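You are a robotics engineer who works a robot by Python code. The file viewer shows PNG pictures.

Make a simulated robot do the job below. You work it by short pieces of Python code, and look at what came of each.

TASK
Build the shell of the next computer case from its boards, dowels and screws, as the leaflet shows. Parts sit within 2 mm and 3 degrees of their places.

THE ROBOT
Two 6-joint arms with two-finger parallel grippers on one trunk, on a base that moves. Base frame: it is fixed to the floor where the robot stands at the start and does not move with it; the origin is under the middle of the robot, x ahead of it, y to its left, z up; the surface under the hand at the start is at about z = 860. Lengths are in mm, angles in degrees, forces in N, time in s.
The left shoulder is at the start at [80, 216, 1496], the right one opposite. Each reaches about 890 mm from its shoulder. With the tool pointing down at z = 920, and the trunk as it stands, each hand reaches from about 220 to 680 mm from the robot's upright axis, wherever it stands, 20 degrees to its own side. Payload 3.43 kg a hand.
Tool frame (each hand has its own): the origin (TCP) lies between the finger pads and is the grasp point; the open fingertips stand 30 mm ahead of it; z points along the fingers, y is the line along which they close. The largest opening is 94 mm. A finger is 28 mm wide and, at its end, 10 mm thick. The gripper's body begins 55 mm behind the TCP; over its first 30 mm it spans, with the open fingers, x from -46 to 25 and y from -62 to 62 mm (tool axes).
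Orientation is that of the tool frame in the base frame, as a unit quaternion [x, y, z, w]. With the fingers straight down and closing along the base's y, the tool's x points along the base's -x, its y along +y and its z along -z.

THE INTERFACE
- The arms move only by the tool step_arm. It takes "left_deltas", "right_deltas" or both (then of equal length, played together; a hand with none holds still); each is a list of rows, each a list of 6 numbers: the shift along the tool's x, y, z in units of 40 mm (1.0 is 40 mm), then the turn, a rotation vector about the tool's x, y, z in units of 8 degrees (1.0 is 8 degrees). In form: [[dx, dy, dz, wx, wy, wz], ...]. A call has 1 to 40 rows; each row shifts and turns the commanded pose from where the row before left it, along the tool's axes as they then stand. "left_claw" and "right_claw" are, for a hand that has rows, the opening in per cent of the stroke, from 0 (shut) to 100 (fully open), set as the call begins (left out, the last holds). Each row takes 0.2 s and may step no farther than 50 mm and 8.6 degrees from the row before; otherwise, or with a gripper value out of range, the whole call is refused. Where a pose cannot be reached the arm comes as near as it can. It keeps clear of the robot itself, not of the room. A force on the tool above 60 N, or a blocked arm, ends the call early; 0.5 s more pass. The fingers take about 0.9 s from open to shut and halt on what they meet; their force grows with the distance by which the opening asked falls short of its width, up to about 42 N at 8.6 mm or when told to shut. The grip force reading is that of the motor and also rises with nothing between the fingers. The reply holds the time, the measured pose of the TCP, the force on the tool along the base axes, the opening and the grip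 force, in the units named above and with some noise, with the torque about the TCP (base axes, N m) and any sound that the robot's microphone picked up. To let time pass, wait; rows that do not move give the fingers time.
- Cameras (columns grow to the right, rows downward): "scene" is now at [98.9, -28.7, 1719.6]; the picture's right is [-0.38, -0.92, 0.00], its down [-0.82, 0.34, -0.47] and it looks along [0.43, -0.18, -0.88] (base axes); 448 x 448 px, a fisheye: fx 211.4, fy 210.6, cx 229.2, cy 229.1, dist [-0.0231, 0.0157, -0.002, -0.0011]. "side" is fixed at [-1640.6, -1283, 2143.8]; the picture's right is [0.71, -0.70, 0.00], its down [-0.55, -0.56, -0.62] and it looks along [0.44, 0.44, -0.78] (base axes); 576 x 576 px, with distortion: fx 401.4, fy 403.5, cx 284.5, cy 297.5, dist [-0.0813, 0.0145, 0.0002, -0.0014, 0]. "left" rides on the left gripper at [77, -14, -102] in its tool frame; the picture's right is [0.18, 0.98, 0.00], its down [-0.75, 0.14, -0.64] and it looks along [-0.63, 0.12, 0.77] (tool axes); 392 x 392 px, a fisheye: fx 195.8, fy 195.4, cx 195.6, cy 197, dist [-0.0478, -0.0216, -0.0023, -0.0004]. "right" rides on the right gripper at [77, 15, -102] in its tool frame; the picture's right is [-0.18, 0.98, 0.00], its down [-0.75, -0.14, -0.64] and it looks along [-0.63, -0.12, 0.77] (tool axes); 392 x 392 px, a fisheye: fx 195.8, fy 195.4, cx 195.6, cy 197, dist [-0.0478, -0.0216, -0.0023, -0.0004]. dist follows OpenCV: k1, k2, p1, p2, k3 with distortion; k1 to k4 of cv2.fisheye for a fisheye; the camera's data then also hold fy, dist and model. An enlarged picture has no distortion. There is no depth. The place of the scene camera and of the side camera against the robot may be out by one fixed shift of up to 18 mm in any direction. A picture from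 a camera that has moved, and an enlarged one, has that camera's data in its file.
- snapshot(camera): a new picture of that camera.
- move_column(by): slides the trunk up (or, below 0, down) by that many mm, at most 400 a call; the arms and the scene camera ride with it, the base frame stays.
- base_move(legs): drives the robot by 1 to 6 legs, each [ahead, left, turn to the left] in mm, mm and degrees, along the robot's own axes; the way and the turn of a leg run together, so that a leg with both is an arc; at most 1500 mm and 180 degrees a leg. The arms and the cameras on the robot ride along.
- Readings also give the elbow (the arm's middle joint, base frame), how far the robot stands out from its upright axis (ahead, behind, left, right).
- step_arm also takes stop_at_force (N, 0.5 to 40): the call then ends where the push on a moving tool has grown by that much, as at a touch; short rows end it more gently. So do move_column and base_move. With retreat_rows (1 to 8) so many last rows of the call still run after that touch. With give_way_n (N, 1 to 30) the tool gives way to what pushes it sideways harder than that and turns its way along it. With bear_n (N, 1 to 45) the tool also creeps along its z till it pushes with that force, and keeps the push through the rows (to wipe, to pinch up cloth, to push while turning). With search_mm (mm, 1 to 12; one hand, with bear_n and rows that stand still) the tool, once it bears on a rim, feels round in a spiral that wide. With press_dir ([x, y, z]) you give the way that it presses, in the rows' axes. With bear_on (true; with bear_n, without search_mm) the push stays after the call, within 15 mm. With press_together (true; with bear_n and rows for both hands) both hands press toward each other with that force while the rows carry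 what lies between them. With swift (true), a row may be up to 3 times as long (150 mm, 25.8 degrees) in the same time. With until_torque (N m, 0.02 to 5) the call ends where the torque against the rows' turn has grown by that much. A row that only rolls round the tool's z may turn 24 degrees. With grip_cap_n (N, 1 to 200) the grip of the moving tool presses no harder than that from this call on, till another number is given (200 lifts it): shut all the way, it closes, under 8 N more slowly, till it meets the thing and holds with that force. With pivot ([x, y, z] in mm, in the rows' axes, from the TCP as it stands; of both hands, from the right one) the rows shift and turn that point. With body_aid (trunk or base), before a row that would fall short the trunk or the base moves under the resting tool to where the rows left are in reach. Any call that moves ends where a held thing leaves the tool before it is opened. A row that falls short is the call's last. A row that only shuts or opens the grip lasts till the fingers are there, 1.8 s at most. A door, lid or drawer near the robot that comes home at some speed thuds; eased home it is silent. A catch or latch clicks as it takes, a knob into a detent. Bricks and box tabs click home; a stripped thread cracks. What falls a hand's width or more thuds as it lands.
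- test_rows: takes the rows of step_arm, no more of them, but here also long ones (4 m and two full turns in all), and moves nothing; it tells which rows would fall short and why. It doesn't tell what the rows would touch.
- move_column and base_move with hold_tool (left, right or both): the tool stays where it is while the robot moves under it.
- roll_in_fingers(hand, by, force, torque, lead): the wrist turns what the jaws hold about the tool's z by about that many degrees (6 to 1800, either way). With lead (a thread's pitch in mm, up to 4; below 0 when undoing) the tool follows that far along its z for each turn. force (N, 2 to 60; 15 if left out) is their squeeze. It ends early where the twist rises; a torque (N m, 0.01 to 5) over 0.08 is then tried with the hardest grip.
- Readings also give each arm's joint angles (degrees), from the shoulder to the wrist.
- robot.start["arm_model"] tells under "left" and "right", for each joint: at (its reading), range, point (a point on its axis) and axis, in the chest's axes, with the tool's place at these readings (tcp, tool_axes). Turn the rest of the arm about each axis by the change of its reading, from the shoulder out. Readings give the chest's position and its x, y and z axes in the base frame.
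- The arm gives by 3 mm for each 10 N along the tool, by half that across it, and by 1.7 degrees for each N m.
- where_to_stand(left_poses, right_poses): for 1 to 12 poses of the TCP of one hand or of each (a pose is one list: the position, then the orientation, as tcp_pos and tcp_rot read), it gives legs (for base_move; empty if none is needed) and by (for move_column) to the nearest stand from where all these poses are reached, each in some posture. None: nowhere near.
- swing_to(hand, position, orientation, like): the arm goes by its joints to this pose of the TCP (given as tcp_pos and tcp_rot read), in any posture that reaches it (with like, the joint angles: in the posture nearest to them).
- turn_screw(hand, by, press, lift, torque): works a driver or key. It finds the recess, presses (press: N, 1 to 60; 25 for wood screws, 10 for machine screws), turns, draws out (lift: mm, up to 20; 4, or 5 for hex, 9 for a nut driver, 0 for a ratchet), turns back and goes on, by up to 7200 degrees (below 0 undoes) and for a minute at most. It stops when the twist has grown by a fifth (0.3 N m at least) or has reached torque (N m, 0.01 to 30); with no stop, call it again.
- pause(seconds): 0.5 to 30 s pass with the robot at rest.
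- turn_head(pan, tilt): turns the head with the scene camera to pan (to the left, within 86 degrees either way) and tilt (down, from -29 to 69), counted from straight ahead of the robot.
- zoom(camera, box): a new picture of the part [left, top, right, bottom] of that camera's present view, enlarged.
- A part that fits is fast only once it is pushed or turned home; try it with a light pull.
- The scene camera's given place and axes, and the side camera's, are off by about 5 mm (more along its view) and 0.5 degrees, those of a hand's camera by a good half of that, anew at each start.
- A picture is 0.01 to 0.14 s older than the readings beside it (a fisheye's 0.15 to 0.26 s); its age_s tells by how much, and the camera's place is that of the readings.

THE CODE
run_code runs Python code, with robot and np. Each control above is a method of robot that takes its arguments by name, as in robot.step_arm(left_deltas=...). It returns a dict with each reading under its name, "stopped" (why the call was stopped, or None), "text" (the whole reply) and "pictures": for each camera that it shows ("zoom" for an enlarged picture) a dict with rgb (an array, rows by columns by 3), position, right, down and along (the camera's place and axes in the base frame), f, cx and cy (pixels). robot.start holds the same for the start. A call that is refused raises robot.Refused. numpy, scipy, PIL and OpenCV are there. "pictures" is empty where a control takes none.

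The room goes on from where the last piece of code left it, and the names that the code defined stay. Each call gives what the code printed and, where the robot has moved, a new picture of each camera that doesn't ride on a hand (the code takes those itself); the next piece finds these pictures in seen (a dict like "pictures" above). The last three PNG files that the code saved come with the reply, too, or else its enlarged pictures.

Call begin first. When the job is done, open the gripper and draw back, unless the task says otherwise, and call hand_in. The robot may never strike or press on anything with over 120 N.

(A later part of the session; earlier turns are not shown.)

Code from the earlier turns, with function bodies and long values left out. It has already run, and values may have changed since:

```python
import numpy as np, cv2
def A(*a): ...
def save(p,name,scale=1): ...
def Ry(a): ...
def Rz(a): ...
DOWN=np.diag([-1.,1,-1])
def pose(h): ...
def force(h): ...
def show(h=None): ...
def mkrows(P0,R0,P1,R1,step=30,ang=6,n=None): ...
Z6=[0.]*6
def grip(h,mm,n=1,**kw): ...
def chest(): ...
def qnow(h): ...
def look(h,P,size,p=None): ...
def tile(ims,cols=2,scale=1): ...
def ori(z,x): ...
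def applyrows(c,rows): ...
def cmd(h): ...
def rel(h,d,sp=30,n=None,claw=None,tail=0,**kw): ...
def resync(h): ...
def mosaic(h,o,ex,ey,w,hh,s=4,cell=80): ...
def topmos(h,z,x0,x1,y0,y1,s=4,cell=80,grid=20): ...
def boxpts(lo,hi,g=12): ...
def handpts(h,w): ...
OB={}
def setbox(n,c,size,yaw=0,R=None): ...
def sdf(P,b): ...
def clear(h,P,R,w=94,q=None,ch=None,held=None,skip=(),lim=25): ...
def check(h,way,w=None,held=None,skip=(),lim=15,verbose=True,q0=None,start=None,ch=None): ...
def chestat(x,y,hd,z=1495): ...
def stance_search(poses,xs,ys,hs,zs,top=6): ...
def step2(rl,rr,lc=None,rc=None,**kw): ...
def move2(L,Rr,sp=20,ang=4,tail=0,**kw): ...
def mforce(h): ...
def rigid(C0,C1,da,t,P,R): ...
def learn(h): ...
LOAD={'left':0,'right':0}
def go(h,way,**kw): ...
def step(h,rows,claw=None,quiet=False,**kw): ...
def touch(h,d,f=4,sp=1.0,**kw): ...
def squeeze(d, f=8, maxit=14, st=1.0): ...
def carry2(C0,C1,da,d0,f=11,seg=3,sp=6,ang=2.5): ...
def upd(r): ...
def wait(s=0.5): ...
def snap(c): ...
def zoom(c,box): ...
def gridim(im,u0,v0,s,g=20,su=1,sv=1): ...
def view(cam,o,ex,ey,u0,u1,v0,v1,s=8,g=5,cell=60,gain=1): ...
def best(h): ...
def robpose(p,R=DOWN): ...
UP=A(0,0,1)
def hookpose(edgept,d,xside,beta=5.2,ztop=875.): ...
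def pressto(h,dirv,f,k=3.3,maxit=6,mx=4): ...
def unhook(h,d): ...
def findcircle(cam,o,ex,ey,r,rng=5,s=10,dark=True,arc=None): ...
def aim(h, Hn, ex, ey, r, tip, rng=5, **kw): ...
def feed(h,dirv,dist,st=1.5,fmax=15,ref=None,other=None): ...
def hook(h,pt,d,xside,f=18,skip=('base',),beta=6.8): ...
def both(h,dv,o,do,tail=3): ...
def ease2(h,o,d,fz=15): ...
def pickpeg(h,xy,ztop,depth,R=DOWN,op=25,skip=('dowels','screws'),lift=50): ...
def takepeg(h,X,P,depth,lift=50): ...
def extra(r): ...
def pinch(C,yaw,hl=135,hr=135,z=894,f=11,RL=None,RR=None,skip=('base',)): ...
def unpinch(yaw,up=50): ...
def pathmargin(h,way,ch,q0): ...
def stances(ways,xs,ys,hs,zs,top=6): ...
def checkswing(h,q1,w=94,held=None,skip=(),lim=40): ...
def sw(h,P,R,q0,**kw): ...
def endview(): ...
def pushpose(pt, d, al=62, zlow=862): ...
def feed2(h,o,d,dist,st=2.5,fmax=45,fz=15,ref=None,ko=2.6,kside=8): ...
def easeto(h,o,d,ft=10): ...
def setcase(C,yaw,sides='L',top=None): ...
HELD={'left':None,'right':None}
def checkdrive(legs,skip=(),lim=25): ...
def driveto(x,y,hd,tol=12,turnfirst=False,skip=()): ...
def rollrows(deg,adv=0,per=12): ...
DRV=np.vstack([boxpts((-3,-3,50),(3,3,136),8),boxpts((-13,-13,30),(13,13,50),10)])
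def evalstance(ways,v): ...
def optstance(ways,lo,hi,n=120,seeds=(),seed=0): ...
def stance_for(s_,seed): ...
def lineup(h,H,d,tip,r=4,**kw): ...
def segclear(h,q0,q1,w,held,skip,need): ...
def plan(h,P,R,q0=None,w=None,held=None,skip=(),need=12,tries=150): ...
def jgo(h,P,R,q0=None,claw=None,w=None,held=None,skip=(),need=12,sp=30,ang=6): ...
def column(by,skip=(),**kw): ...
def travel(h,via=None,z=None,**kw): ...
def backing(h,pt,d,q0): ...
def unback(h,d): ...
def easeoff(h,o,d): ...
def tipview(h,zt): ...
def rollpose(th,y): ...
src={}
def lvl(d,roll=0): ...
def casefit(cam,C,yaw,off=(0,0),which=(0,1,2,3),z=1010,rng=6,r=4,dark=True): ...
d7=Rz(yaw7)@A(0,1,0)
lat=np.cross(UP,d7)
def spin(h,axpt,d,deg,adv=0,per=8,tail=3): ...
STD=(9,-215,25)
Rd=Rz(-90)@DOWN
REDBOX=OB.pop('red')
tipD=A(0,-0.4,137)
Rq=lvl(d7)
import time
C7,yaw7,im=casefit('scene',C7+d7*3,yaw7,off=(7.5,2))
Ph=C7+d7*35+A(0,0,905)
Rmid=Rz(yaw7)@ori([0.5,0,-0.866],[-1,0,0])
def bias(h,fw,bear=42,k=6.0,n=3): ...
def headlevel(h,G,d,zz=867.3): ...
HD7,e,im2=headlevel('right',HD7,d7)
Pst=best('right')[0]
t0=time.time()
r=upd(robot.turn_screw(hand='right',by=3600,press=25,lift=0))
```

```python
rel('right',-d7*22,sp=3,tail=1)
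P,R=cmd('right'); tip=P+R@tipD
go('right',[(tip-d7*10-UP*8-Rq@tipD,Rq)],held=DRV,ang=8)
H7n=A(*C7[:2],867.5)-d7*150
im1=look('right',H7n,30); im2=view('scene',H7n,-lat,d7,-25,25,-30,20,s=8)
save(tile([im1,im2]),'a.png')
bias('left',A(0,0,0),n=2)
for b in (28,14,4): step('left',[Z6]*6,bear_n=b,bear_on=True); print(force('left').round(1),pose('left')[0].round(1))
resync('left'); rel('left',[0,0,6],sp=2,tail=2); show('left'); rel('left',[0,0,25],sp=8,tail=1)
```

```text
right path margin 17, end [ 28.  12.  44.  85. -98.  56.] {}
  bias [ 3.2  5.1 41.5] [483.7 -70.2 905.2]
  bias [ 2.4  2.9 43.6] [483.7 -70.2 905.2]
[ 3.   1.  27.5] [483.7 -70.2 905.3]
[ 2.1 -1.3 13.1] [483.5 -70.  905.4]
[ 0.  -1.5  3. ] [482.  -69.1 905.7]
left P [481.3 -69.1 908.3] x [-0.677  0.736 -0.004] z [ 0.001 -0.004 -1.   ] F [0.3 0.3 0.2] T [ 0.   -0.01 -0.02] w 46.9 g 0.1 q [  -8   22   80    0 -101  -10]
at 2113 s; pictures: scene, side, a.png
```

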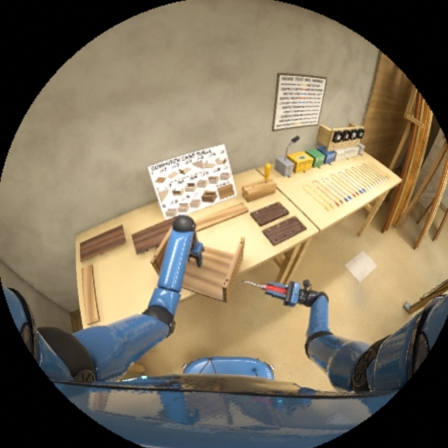

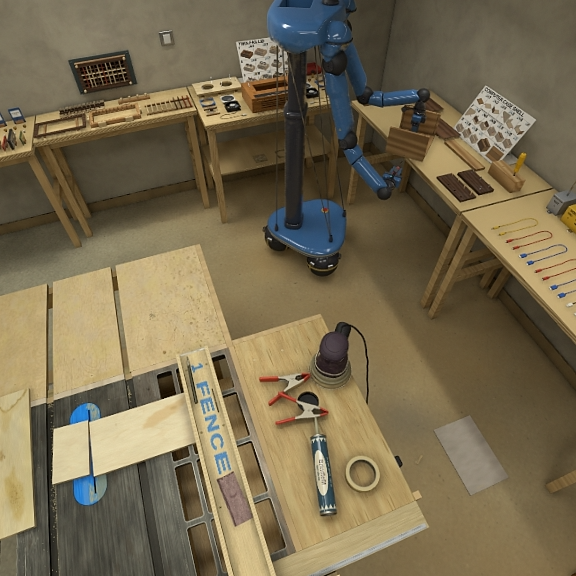

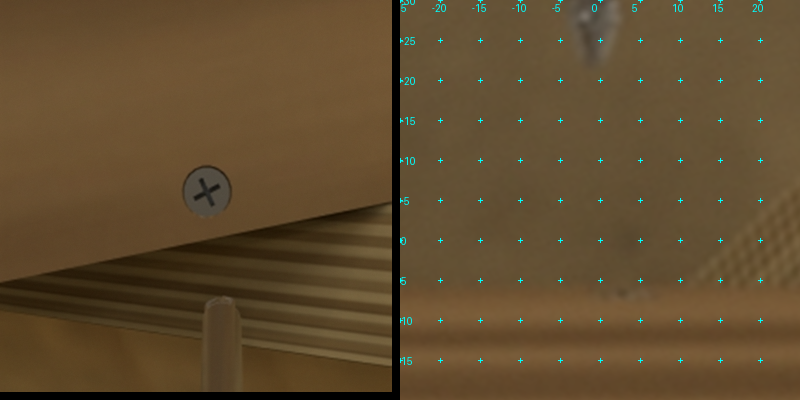

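```python
go('left',[(Ph+UP*150,Rmid)],sp=20); travel('left',z=1100)
P,R=cmd('right'); go('right',[(P-d7*30+UP*40,R)],held=DRV)
travel('right',z=1120); column(1496-chest()[0][2]); driveto(*STD)
jgo('right',A(714,-507,1102),Rd,[41,47,55,0,-102,74],held=DRV)
go('right',[(A(754,-532,1086),Rd)],held=DRV,sp=12)
sh,e,im,X=aim('right',A(753.8,-532,931.4),A(0,-1,0),A(-1,0,0),4.2,tipD); save(tile([im,look('right',A(753.8,-532,931.4),40)]),'a.png')
```

```text
left path margin 10, end [ -6.  13. 116.   6. -99. -10.] {}
  jgo left 2 pts; q [  0.  -2. 136.  -0. -89.   0.] err [-0.3  1.8 -2.6]
  right path margin 12, end [  33.    7.   61.   84. -103.   67.] {}
  jgo right 3 pts; q [ -1. -12. 138.  -1. -61.   1.] err [ 4.8 -2.2  0.6]
  chest [ -79.37   77.43 1496.  ] None 
  base [   7.9 -217.    24.7]
  jgo right 2 pts; q [  38.   37.   74.   -0. -111.   76.] err [-1.9 -2.1 -0.2]
  right path margin 7, end [  40.   45.   55.    0. -101.   75.] {}
  hole [ 753.9 -530.3  931.4] score 0.22 r 4.4 tool err [ 1.78 -0.2  17.39]
at 2138 s; pictures: scene, side, a.png
```

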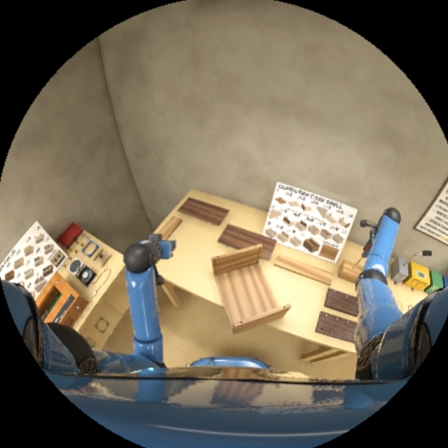

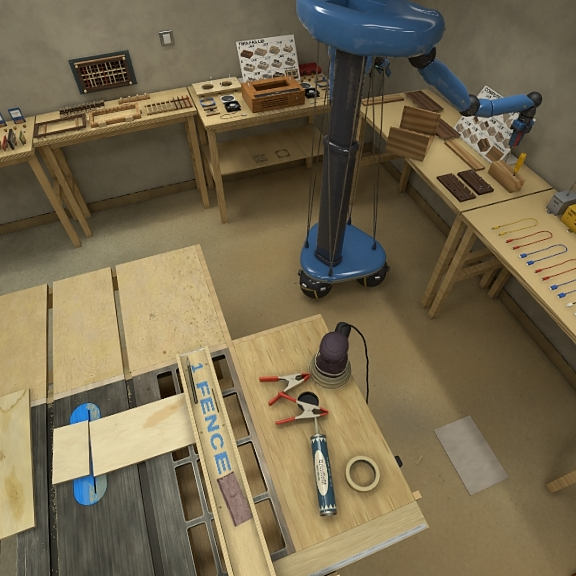

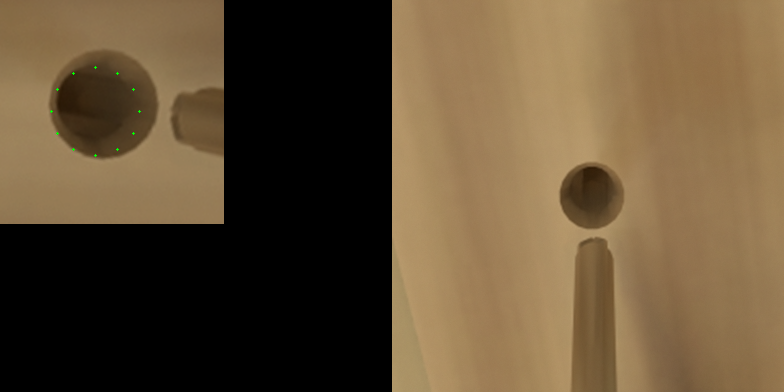

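```python
rel('right',A(0.6,0.9,0),tail=1)
r=rel('right',[0,0,-78],sp=6,stop_at_force=6,tail=1); print(pose('right')[0],force('right'))
if not r['stopped']:
    touch('right',[0,0,-10],f=3,sp=1.0)
show('right')
```

```text
[ 754.61 -532.09 1006.6 ] [-0.17 -1.07 -0.6 ]
  touch right stopped in row 7 ( [ 754.  -531.6 1002.5] [ 0.9 -1.3 -1.9] 
right P [ 754.  -531.6 1002.5] x [0.002 1.    0.003] z [ 0.002  0.003 -1.   ] F [ 0.9 -1.3 -1.9] T [-0.16 -0.04  0.05] w 26.6 g 41.8 q [ 40  46  38   0 -85  75]
at 2145 s; pictures: scene, side
```

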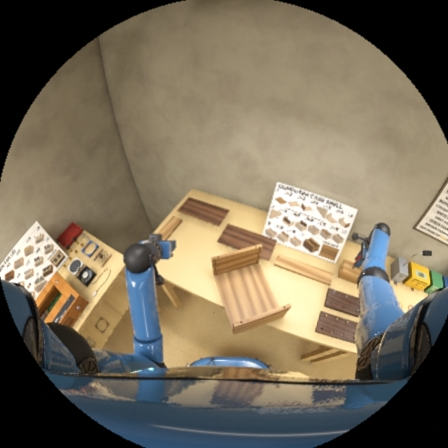

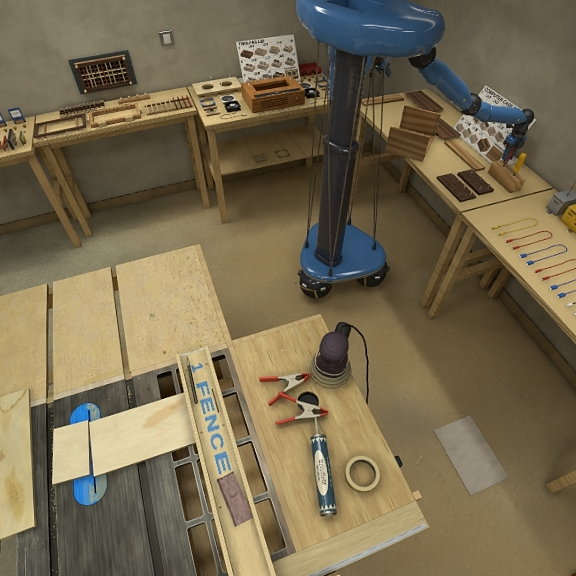

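```python
grip('right',47,n=3); HELD['right']=None; LOAD['right']=0
rel('right',[0,0,95],sp=10,tail=1); OB['red']=REDBOX
save(look('right',A(757,-533,1020),120),'a.png')
P,R=cmd('right'); go('right',[(P+A(-40,25,5),R)]); travel('right',z=1170)
C8=A(500,-250,0)
def sidegrip(C,yaw,h,z=1013): return A(C[0],C[1],z)+Rz(yaw)@A(0,142.5 if h=='left' else -142.5,0),Rz(yaw)@DOWN
waysC=[]
for h in ('left','right'):
    P,R=sidegrip(C7,yaw7,h); way=[(P+UP*40,R)]+[rigid(C7,C8,-yaw7,t,P,R) for t in np.linspace(0,1,4)]; way.append((way[-1][0]+UP*40,way[-1][1]))
    waysC.append((h,way,[[0,10,90,0,-100,0]]))
stC=optstance(waysC,(-350,-350,-45,1495),(20,100,20,1496),n=150,seeds=[(-150,-130,-15,1496),(-200,-100,-20,1496)])
```

```text
right path margin 4, end [  38.   37.   74.   -0. -111.   76.] {'tips-red': 11.0}
Traceback (most recent call last):
  File "code174", line 4, in <module>
    P,R=cmd('right'); go('right',[(P+A(-40,25,5),R)]); travel('right',z=1170)
                                                       ~~~~~~^^^^^^^^^^^^^^^^
RuntimeError: no plan
at 2151 s; pictures: scene, side, a.png
```

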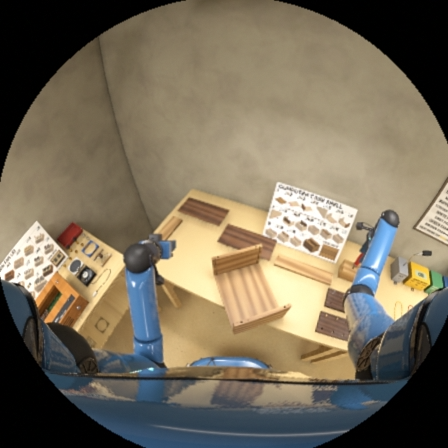

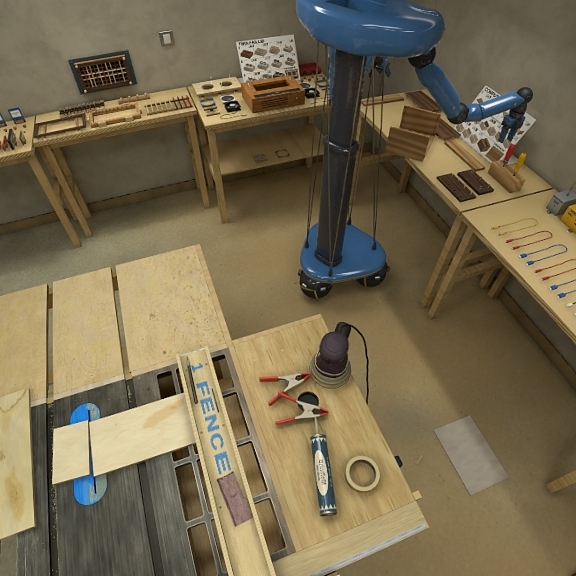

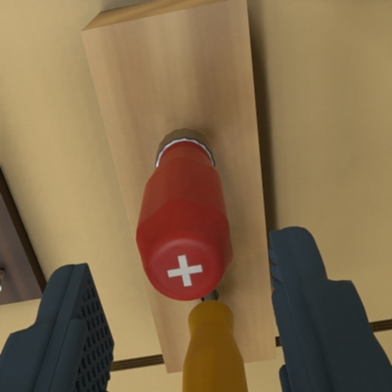

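```python
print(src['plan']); P,R=pose('right'); print(clear('right',P,R,47,qnow('right'),lim=40)); show('right')
```

```text
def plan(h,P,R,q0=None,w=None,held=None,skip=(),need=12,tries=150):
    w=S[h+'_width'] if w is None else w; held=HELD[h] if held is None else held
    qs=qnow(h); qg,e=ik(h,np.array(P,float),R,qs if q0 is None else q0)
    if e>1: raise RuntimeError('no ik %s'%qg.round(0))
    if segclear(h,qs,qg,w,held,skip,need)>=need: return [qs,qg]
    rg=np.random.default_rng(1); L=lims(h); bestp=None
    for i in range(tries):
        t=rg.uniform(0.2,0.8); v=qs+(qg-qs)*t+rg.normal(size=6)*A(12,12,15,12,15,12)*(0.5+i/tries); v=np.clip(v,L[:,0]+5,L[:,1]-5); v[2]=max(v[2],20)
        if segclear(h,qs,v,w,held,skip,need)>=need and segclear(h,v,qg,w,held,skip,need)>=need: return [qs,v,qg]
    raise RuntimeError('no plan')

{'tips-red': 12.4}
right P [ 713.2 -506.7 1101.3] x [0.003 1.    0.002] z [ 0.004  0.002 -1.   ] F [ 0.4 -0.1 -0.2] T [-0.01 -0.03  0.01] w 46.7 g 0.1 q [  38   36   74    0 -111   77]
at 2151 s; pictures: none, as the robot has not moved
```

```python
P,R=cmd('right'); go('right',[(P+A(-25,20,0),Ry(-10)@R)]); travel('right',z=1170)
C8=A(500,-250,0)
def sidegrip(C,yaw,h,z=1013): return A(C[0],C[1],z)+Rz(yaw)@A(0,142.5 if h=='left' else -142.5,0),Rz(yaw)@DOWN
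waysC=[]
for h in ('left','right'):
    P,R=sidegrip(C7,yaw7,h); way=[(P+UP*40,R)]+[rigid(C7,C8,-yaw7,t,P,R) for t in np.linspace(0,1,4)]; way.append((way[-1][0]+UP*40,way[-1][1]))
    waysC.append((h,way,[[0,10,90,0,-100,0]]))
stC=optstance(waysC,(-350,-350,-45,1495),(20,100,20,1496),n=150,seeds=[(-150,-130,-15,1496),(-200,-100,-20,1496)])
```

```text
right path margin 5, end [  38.   27.   91.    2. -108.   78.] {}
  jgo right 2 pts; q [  0.  -4. 136.   0. -87.  -0.] err [-0.7  0.6  1.6]
margin 9 [-141. -319.   -7. 1495.] [(array([ 18.,  47.,  46.,  -0., -93., -59.]), array([   7.,   31.,   75.,   -0., -106.,   -1.])), (array([ -46.,   37.,   65.,    0., -102.,   86.]), array([-21.,  46.,  48.,   0., -94.,  14.]))]
at 2157 s; pictures: scene, side
```

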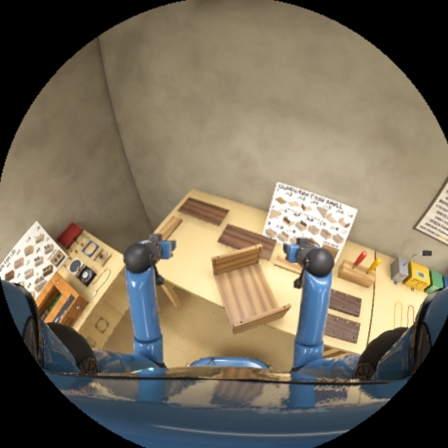

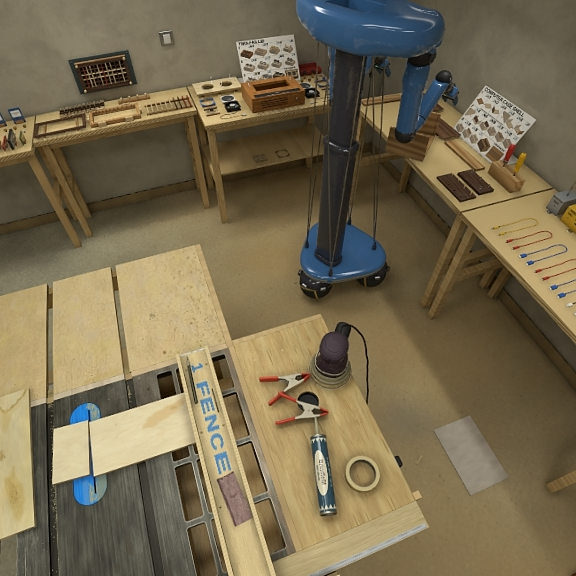

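```python
driveto(-141,-319,-7)
C7,yaw7,im=casefit('scene',C7,yaw7,off=(7.5,2)); save(im,'b.png')
for h,q0 in (('left',[18,47,46,0,-93,-59]),('right',[-46,37,65,0,-102,86])):
    P,R=sidegrip(C7,yaw7,h); jgo(h,P+UP*45,R,q0,claw=45)
ims=[]
for h in ('left','right'):
    P,R=best(h); ims.append(view(h,A(P[0],P[1],1010),R[:,1],-R[:,0],-30,30,-70,30,s=5,g=10))
save(tile(ims),'a.png')
```

```text
base [-134.4 -314.9   -6.9]
  case [460.6 -90.3] yaw -46.74 res [[-3.4, 2.9], [2.2, -3.2], [1.3, 0.8], [-0.1, -0.5]]
  jgo left 2 pts; q [ 18.  46.  49.   0. -95. -58.] err [-1.9  0.2 -1.6]
  jgo right 2 pts; q [ -45.   36.   67.    0. -103.   85.] err [0.7 0.3 0.4]
at 2169 s; pictures: scene, side, b.png, a.png
```

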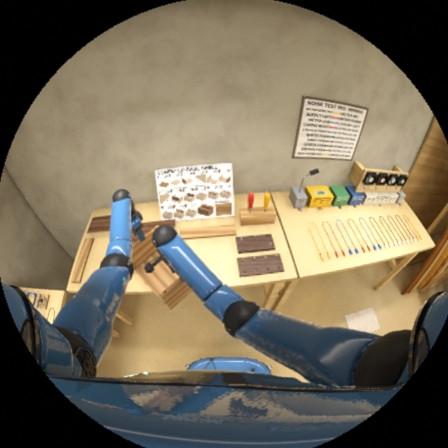

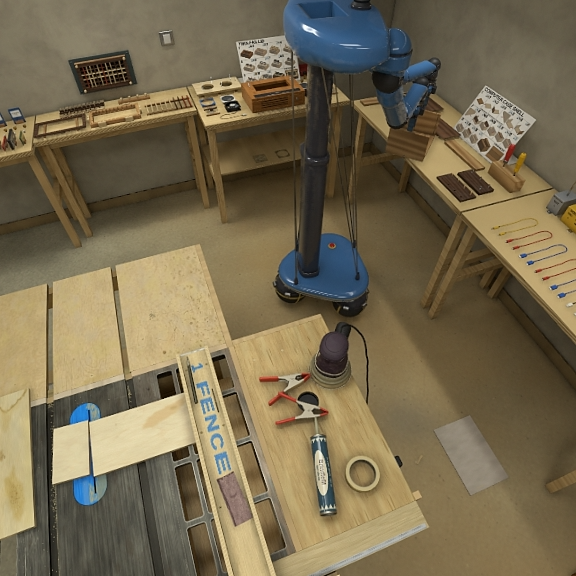

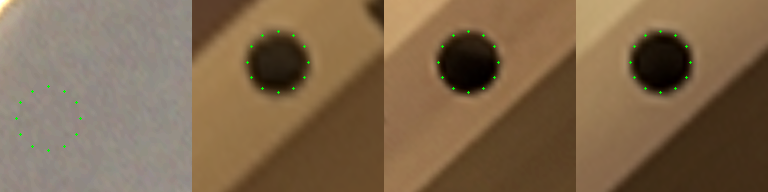

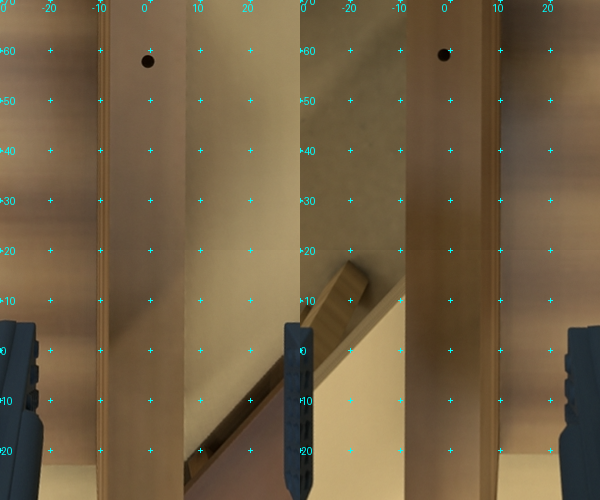

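```python
for h,dy in (('left',-0.6),('right',-1.3)):
    P,R=best(h); rel(h,R[:,1]*dy+UP*(1014-P[2]),sp=8,stop_at_force=6,tail=1)
step2([Z6]*3,[Z6]*3,0,0); wait(); show()
PL,RL_=pose('left'); PR,RR_=pose('right'); Cm=(PL+PR)/2; Cm[2]=0; ym=np.degrees(np.arctan2(*(PL-PR)[[1,0]]))-90; print(Cm,ym)
def slide2(C0,C1,da,seg=3,sp=7,ang=2.2):
    for k in range(seg):
        a=C0+(C1-C0)*k/seg; b=C0+(C1-C0)*(k+1)/seg; n=int(max(np.linalg.norm(b-a)/sp,abs(da)/seg/ang))+1; rows={}
        for h in ('left','right'):
            P,R=cmd(h); ps=[rigid(a,b,da/seg,t,P,R) for t in np.linspace(0,1,n+1)]
            rows[h]=sum([mkrows(*ps[i],*ps[i+1],n=1) for i in range(n)],[])+[Z6]*3
        r=step2(rows['left'],rows['right']); print('  F',mforce('left').round(1),mforce('right').round(1))
        if r['stopped'] or max(np.linalg.norm(mforce(h)) for h in ('left','right'))>20: raise RuntimeError('stopped')
slide2(Cm,C8,-ym,seg=4); show()
```

```text
left P [ 562.9    5.6 1013.8] x [-0.687  0.727 -0.001] z [-0.    -0.002 -1.   ] F [-1.  -2.1  3.1] T [-0.02  0.   -0.04] w 14.3 g 41.7 q [ 18  47  39   0 -86 -58]
right P [ 356.1 -191.3 1014.6] x [-0.685  0.729  0.005] z [-0.001  0.006 -1.   ] F [3.1 1.5 0.7] T [ 0.    0.01 -0.04] w 14.7 g 42.1 q [-45  36  61   0 -96  85]
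[459.49 -92.83   0.  ] -46.39709126202728
  F [-1.7  3.1  1.7] [-0.5 -0.2  1.1]
  F [-0.5  1.1  1. ] [-1.2  1.5  1.8]
  F [ 0.5 -1.5  1. ] [0.  4.8 2.4]
  F [ 0.8 -0.8  1.3] [-1.2  3.7  1.6]
left P [ 499.6 -106.9 1014.2] x [-1.     0.012  0.   ] z [ 0.  0. -1.] F [ 2.4 -0.8  0.5] T [0.01 0.31 0.  ] w 14.3 g 41.6 q [   7   30   71    0 -100   -1]
right P [ 496.5 -391.7 1015.6] x [-1.     0.007  0.   ] z [-0.     0.002 -1.   ] F [-2.6  4.8  2. ] T [-0.07 -0.4  -0.1 ] w 14.7 g 41.9 q [-21  45  44   0 -88  15]
at 2184 s; pictures: scene, side
```

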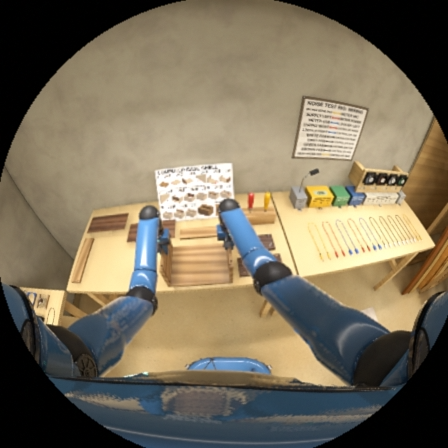

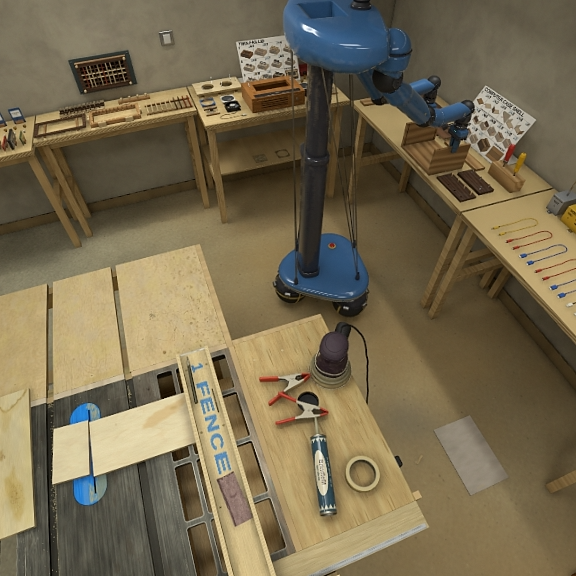

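```python
step2([Z6]*3,[Z6]*3,45,45)
move2((cmd('left')[0]+UP*42,cmd('left')[1]),(cmd('right')[0]+UP*42,cmd('right')[1]),sp=10,tail=1); learn('left'); learn('right')
C8=A(498,-249.3,0); yaw8=-0.6; setcase(C8,yaw8,'LR')
ims=[]
for h,sg in (('left',1),('right',-1)):
    o=A(C8[0],C8[1],1010)+Rz(yaw8)@A(0,sg*142.5,0)
    ims.append(topmos(h,1010,380,440,round(o[1])-20,round(o[1])+20,s=10,grid=5))
save(tile(ims),'a.png')
for h,w in (('left',(0,1)),('right',(2,3))):
    c,y,im=casefit(h,C8,yaw8,which=w); save(im,h+'.png')
```

```text
case [ 496.6 -249.8] yaw -0.74 res [[-0.2, 0.0], [0.2, -0.0]]
  case [ 497.1 -249.1] yaw -0.74 res [[0.0, -0.0], [-0.0, 0.0]]
at 2188 s; pictures: scene, side, a.png, left.png, right.png
```

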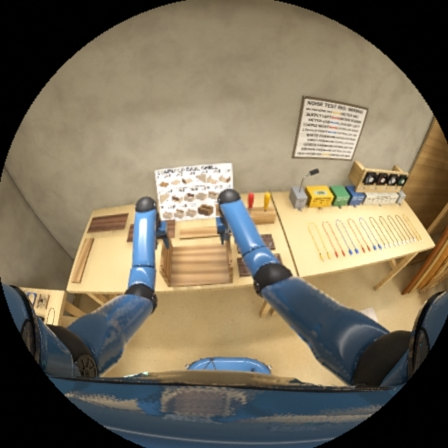

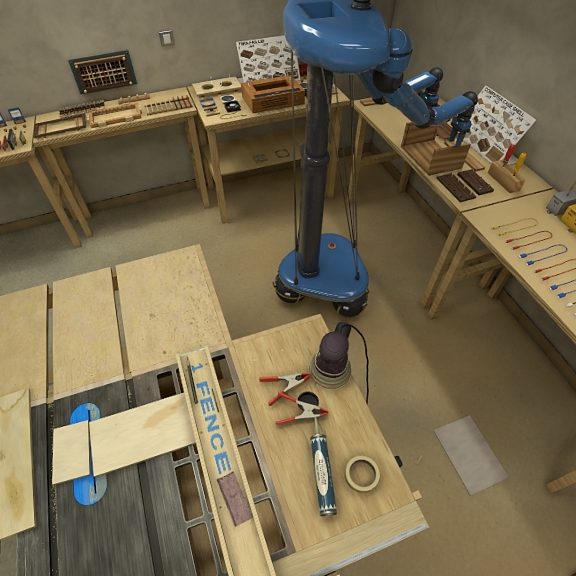

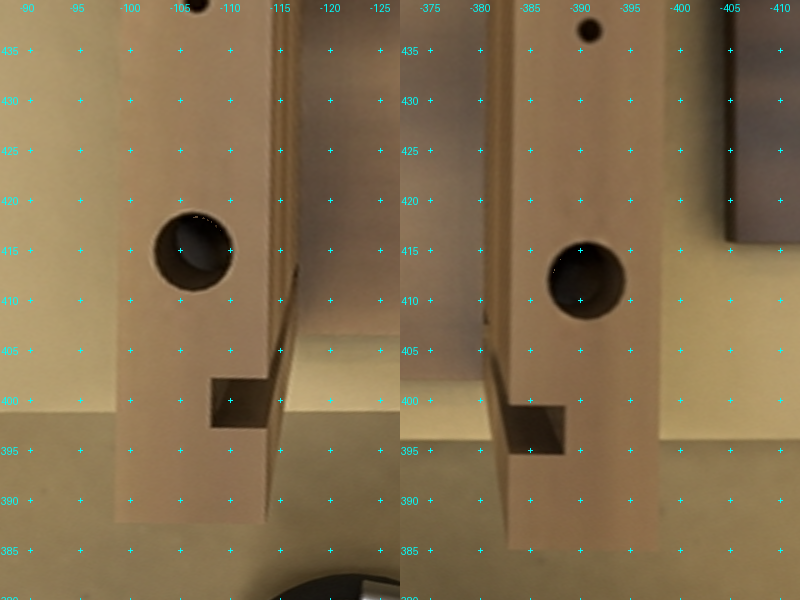

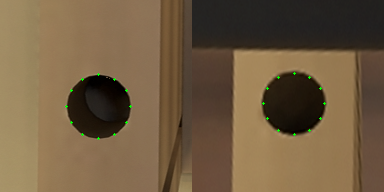

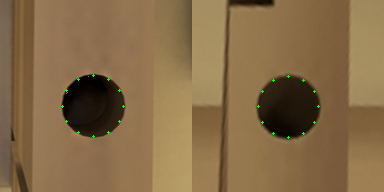

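```python
C8=A(496.85,-249.45,0); yaw8=-0.72; setcase(C8,yaw8,'LR')
for h in ('left','right'):
    P,R=cmd(h); go(h,[(P+A(0,0,20),Ry(-12)@R)]); travel(h,z=1170)
driveto(-20,-250,0)
c,hs,Q=OB['leaflet']; print(c,hs,Q)
im=mosaic('scene',c-Q[:,0]*220-Q[:,1]*160,Q[:,0],Q[:,1],440,320,3,80); save(im,'a.png')
```

```text
left path margin 10, end [   7.   24.   90.    0. -102.   -1.] {}
  jgo left 2 pts; q [  0.  -3. 135.   0. -87.  -0.] err [0.1 0.5 0.9]
  right path margin 19, end [-22.  36.  70.  -3. -94.  15.] {}
  jgo right 2 pts; q [  0.  -4. 135.   0. -86.  -0.] err [-1.1 -0.3  0.5]
  base [ -24.1 -251.6    0.6]
[ 869.06 -250.   1000.77] [220. 160.   3.] [[ 0.   -0.48  0.88]
 [-1.    0.    0.  ]
 [ 0.   -0.88 -0.48]]
at 2198 s; pictures: scene, side, a.png
```

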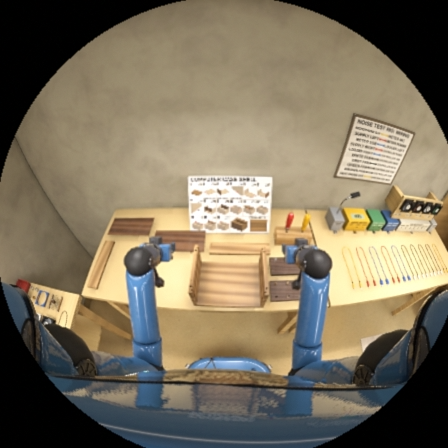

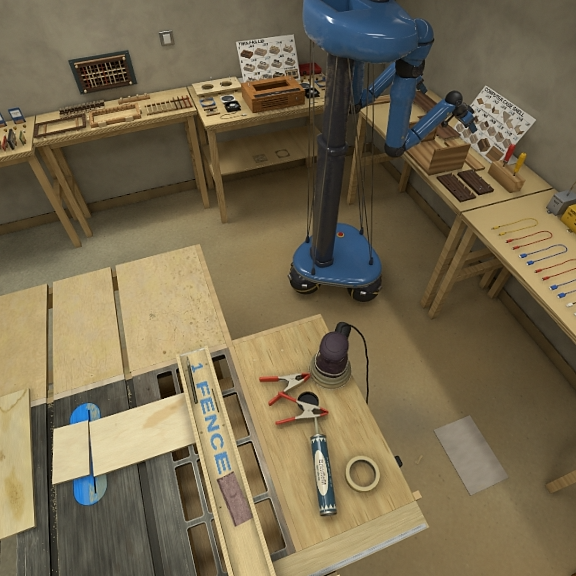

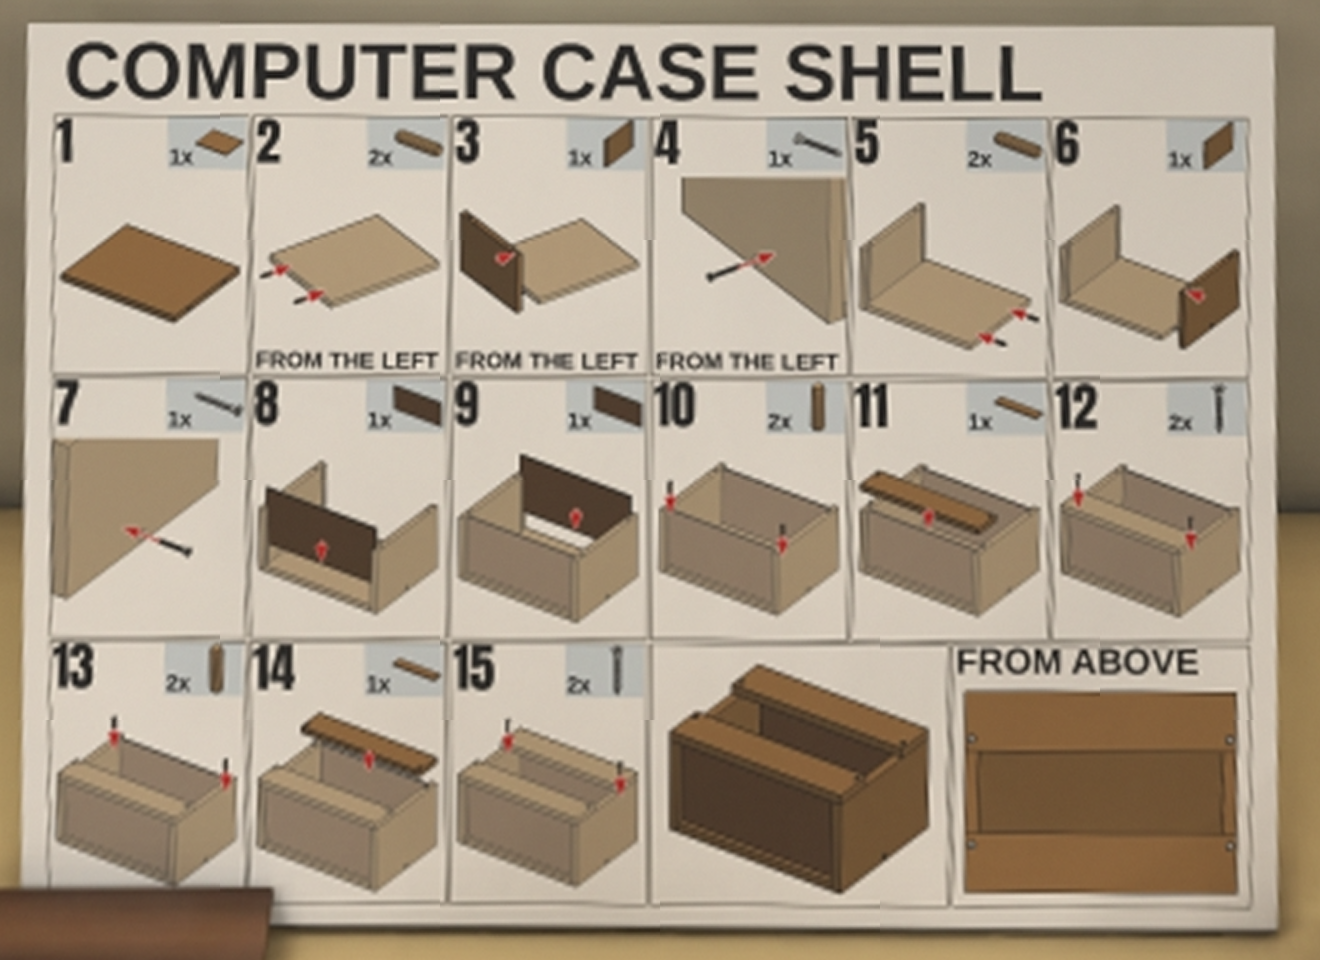

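```python
PANEL=np.array([[x,0,z] for x in np.linspace(-140,140,15) for z in np.linspace(15,150,8)])
def edgepose(xe,yc,al=20,depth=13,sx=1,zlow=861.5,w=94,yaw=0):
    a=np.radians(al); z=A(np.cos(a),0,-np.sin(a)); u=A(np.sin(a),0,np.cos(a)); R=ori(z,A(0,sx,0))
    tip=A(depth,0,zlow+10*np.cos(a)); P=tip-30*z+u*w/2
    return A(xe,yc,0)+Rz(yaw)@P,Rz(yaw)@R
Pe,Re=edgepose(662,22); print(Pe,Re.round(2))
print(clear('left',Pe,Re,94))
wayP=[('left',[(Pe+A(-60,0,40),Re),(Pe,Re),(Pe+A(-30,0,120),Re)],[[0,10,90,0,-30,-90],[0,10,90,0,-30,90]])]
stP=optstance(wayP,(-250,-300,-30,1350),(20,100,30,1496),n=100,seeds=[(-50,-194,0,1496),(-50,-194,0,1400)])
Rv_=Rz(-90+yaw8)@DOWN
for sx in (-98,98):
    G=C8+Rz(yaw8)@A(sx,0,0)
    wayI=[('left',[(G+UP*1185,Rv_),(G+UP*1025,Rv_)],[[0,40,50,0,-100,-90]])]
    st=optstance(wayI,(-450,-600,-10,1495),(20,-300,10,1496),n=60,seeds=[(G[0]-700,-465,0,1496)])
```

```text
[662.88  22.   925.32] [[ 0.    0.34  0.94]
 [ 1.    0.    0.  ]
 [ 0.    0.94 -0.34]]
{'tips-table': 1.5, 'tips-panelN': -8.6, 'fingers-table': 7.1, 'fingers-panelN': 14.8}
margin 32 [ -60. -300.  -30. 1353.] [(array([  61.,   -2.,  107.,   42.,  -46., -133.]), array([  58.,    5.,  113.,   33.,  -56., -120.]))]
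margin 4 [-299. -549.   -1. 1496.] [(array([   8.,   53.,   58.,   -0., -111.,  -99.]), array([  8.,  53.,  30.,  -0., -83., -99.]))]
margin 4 [-103. -549.   -1. 1496.] [(array([   8.,   53.,   58.,   -0., -111.,  -98.]), array([  8.,  53.,  30.,  -0., -83., -98.]))]
at 2198 s; pictures: none, as the robot has not moved
```

```python
for v in ((-50,-194,0,1496),(-20,-250,0,1496),(-20,-250,0,1440),(-60,-250,0,1420)):
    m,Q=evalstance(wayP,v); print(v,m,None if Q is None else [q.round(0) for q in Q[0]])
column(1440-chest()[0][2])
jgo('left',Pe+A(-60,0,40),Re,[10,5,100,0,-30,-100],claw=100); show('left')
p=snap('left'); save(tile([p,look('left',A(662,22,876),160,p)],2,1.5),'a.png')
save(view('left',A(662,22,860),A(0,-1,0),A(0,0,-1),-170,170,-40,15,s=3.5,g=10,gain=1.5),'b.png')
```

```text
(-50, -194, 0, 1496) -1 None
(-20, -250, 0, 1496) 3.4373673647957084 [array([   9.,    2.,   76., -135.,   12.,   42.]), array([   9.,    2.,   76., -135.,   12.,   42.]), array([  8.,  17.,  49., -61.,   8., -32.]), array([   8.,    5.,   88., -160.,   24.,   69.])]
(-20, -250, 0, 1440) 6.641639053000285 [array([   9.,    0.,   89.,   25.,  -21., -116.]), array([   9.,    0.,   89.,   25.,  -21., -116.]), array([   8.,   12.,   67.,   39.,  -12., -131.]), array([   8.,    5.,   98.,   14.,  -34., -105.])]
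(-60, -250, 0, 1420) 7.094180782107182 [array([   8.,    6.,   85.,   20.,  -23., -111.]), array([   8.,    6.,   85.,   20.,  -23., -111.]), array([   7.,   18.,   62.,   34.,  -12., -126.]), array([   8.,   11.,   93.,   12.,  -35., -103.])]
  chest [ -21.89 -249.97 1441.7 ] None 
  jgo left 2 pts; q [   9.    1.   88.   25.  -21. -117.] err [-0.9  3.  -1. ]
left P [601.9  25.  964.3] x [-0.001  1.     0.001] z [ 0.938  0.001 -0.347] F [ 1.1 -0.  -0.3] T [ 0.01  0.   -0.04] w 94.0 g 0.1 q [   9    1   88   25  -21 -117]
at 2205 s; pictures: scene, side, a.png, b.png
```

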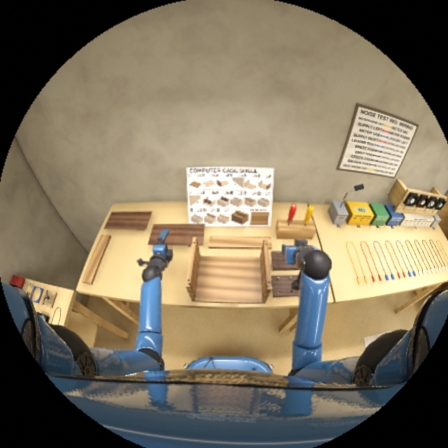

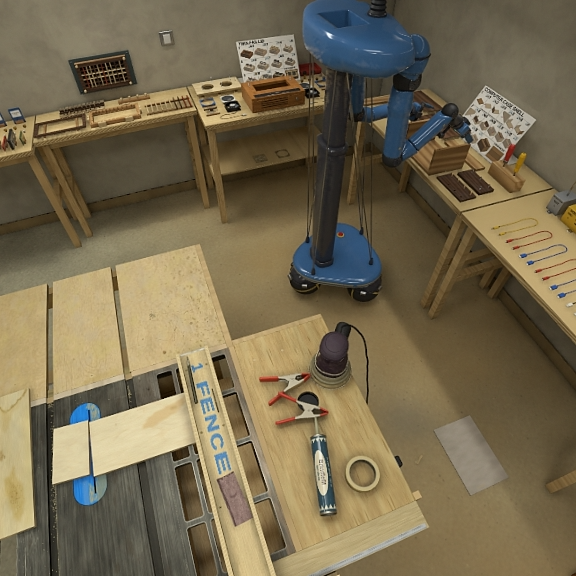

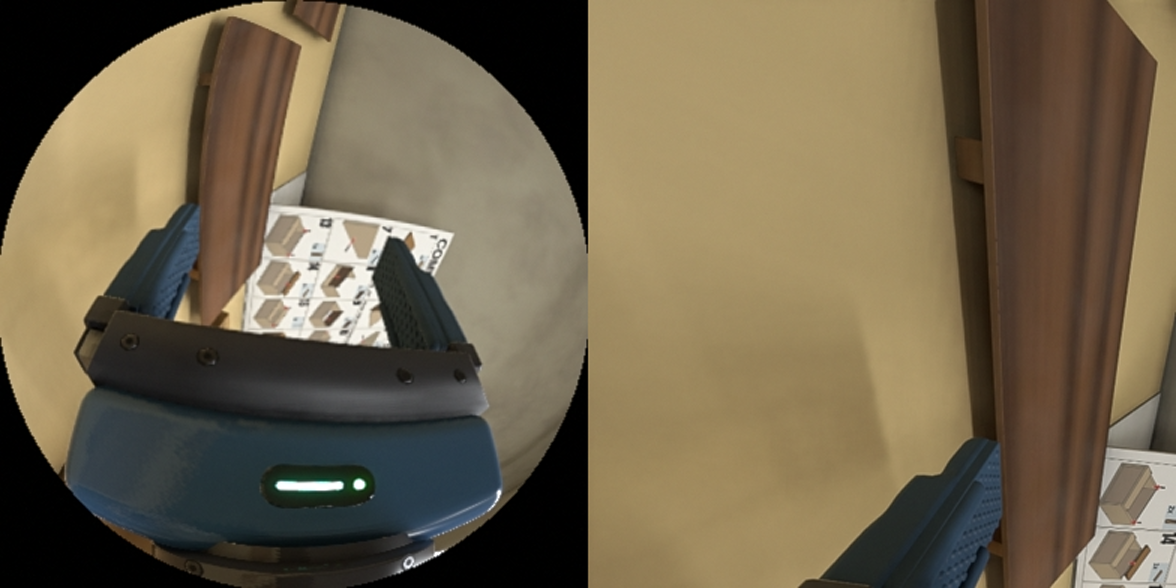

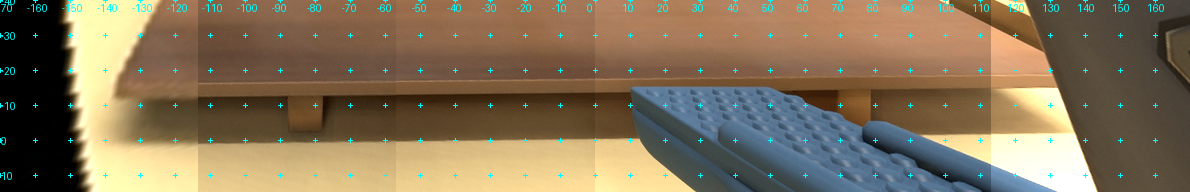

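```python
travel('right',z=1150)
column(-60,hold_tool='left'); show('left')
save(topmos('scene',879.5,630,830,-140,190,s=3.5,grid=10),'a.png')
save(topmos('left',879.5,630,830,-140,190,s=3.5,grid=10),'b.png')
```

```text
jgo right 2 pts; q [  0.  -0. 139.   0. -94.  -0.] err [-0.3 -1.3 -1.6]
  chest [ -20.9  -249.74 1379.6 ] None 
left P [602.1  24.9 964.8] x [-0.001  1.     0.001] z [ 0.938  0.001 -0.347] F [-0.9 -0.1 -0.1] T [-0.01  0.02  0.  ] w 94.0 g 0.0 q [   9    0  100   16  -32 -107]
at 2207 s; pictures: scene, side, a.png, b.png
```

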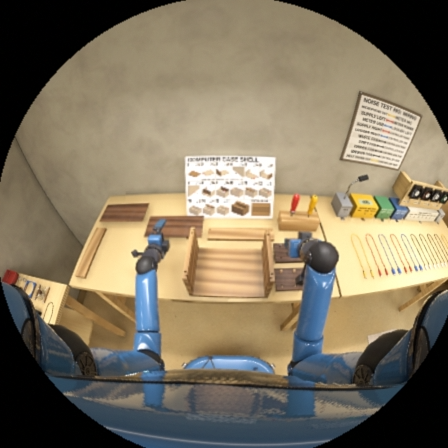

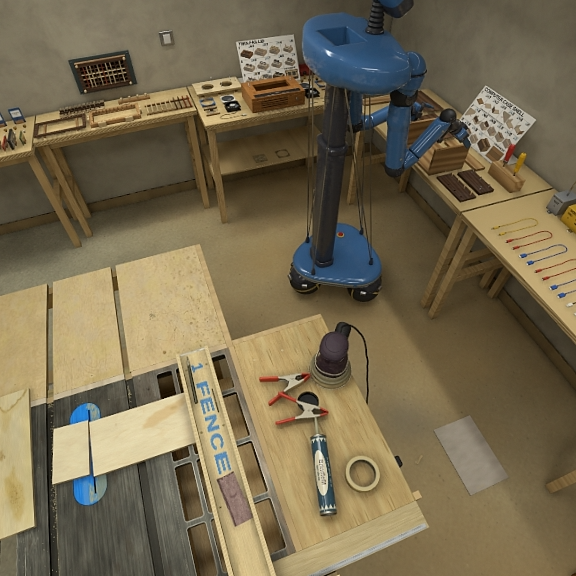

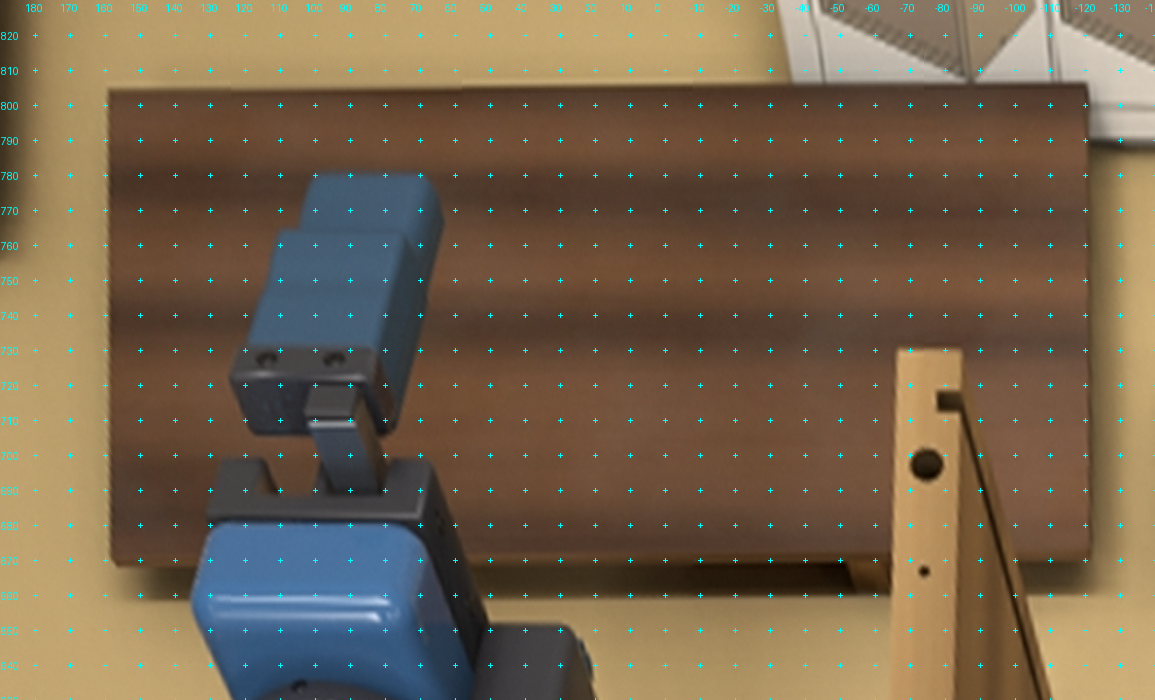

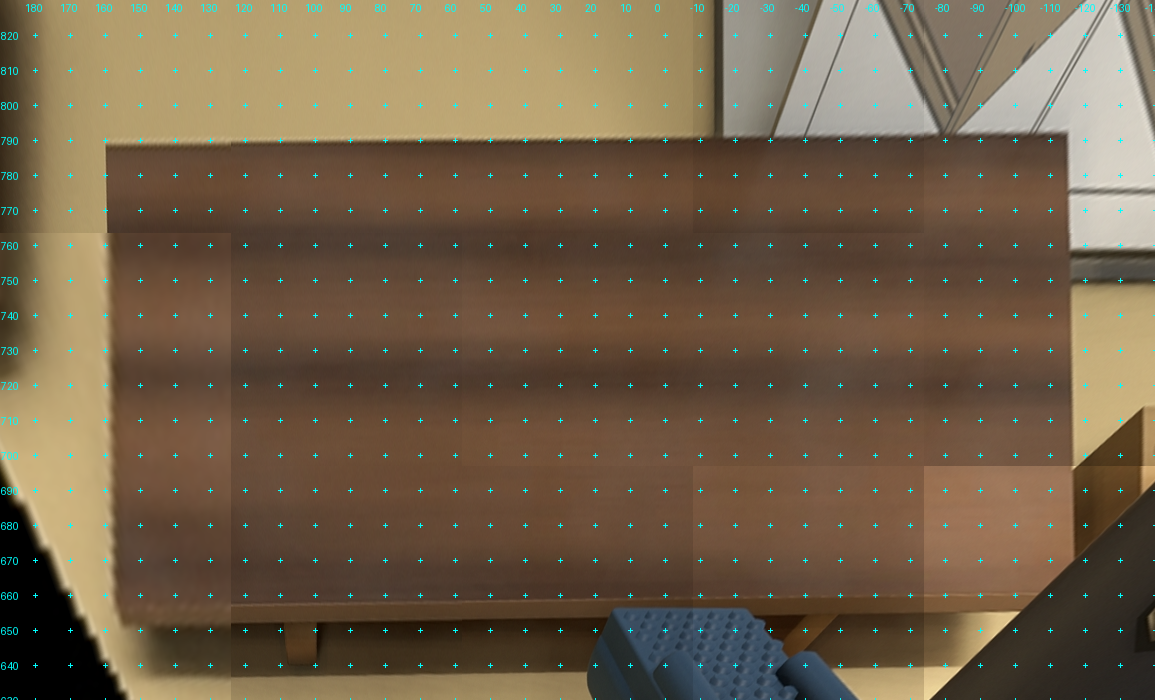

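```python
Pe,Re=edgepose(662,18,al=14,depth=13,yaw=0.5,zlow=861); print(Pe,clear('left',Pe,Re,94))
go('left',[(Pe+A(-28,0,8),Re)],sp=10,skip=('panelN',),stop_at_force=5)
touch('left',[0,0,-14],f=2,sp=1.0); Pt=pose('left')[0]; print(Pt-Pe)
save(look('left',A(650,18,870),70),'a.png')
```

```text
[657.26  17.96 923.56] {'tips-table': 1.0, 'tips-panelN': -8.8, 'fingers-table': 3.4, 'fingers-panelN': 15.5, 'body-table': 16.7}
  left path margin 54, end [   7.    4.   86.   27.  -15. -118.] {'tips-table': 9.0, 'fingers-table': 11.4}
  touch left stopped in row 12  [627.5  16.3 924.3] [-0.1 -0.7  2.1] 
[-29.74  -1.67   0.74]
at 2213 s; pictures: scene, side, a.png
```

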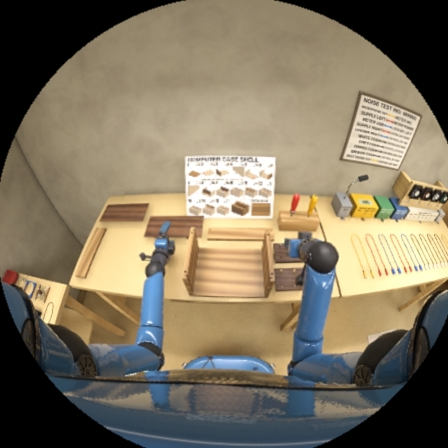

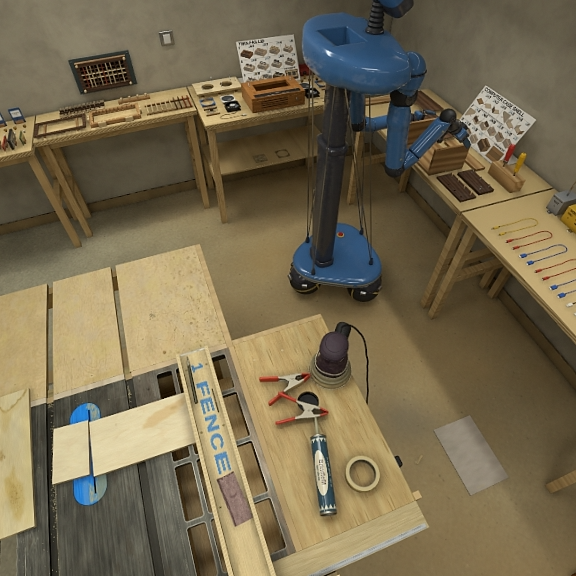

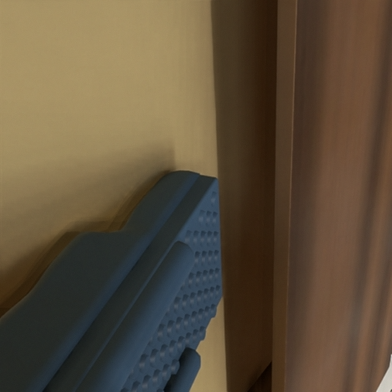

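```python
print(cmd('left')[0],mforce('left'))
rel('left',[6,1.2,0.3],sp=2,tail=3); print(best('left')[0],mforce('left'))
rel('left',[9,0,0],sp=2,tail=3); P,R=best('left'); print(P,mforce('left'))
tip=P+R@A(14,-47,30); print(tip)
save(tile([look('left',tip,40),view('left',A(tip[0],tip[1],860),A(1,0,0),A(0,0,-1),-30,30,-30,5,s=10)]),'a.png')
```

```text
[629.12  17.45 924.3 ] [-0.14  0.39  0.7 ]
[633.99  17.92 922.82] [-1.01 -0.17  0.99]
[643.46  18.05 923.17] [-0.29  0.2  -0.07]
[661.33  32.24 870.41]
at 2217 s; pictures: scene, side, a.png
```

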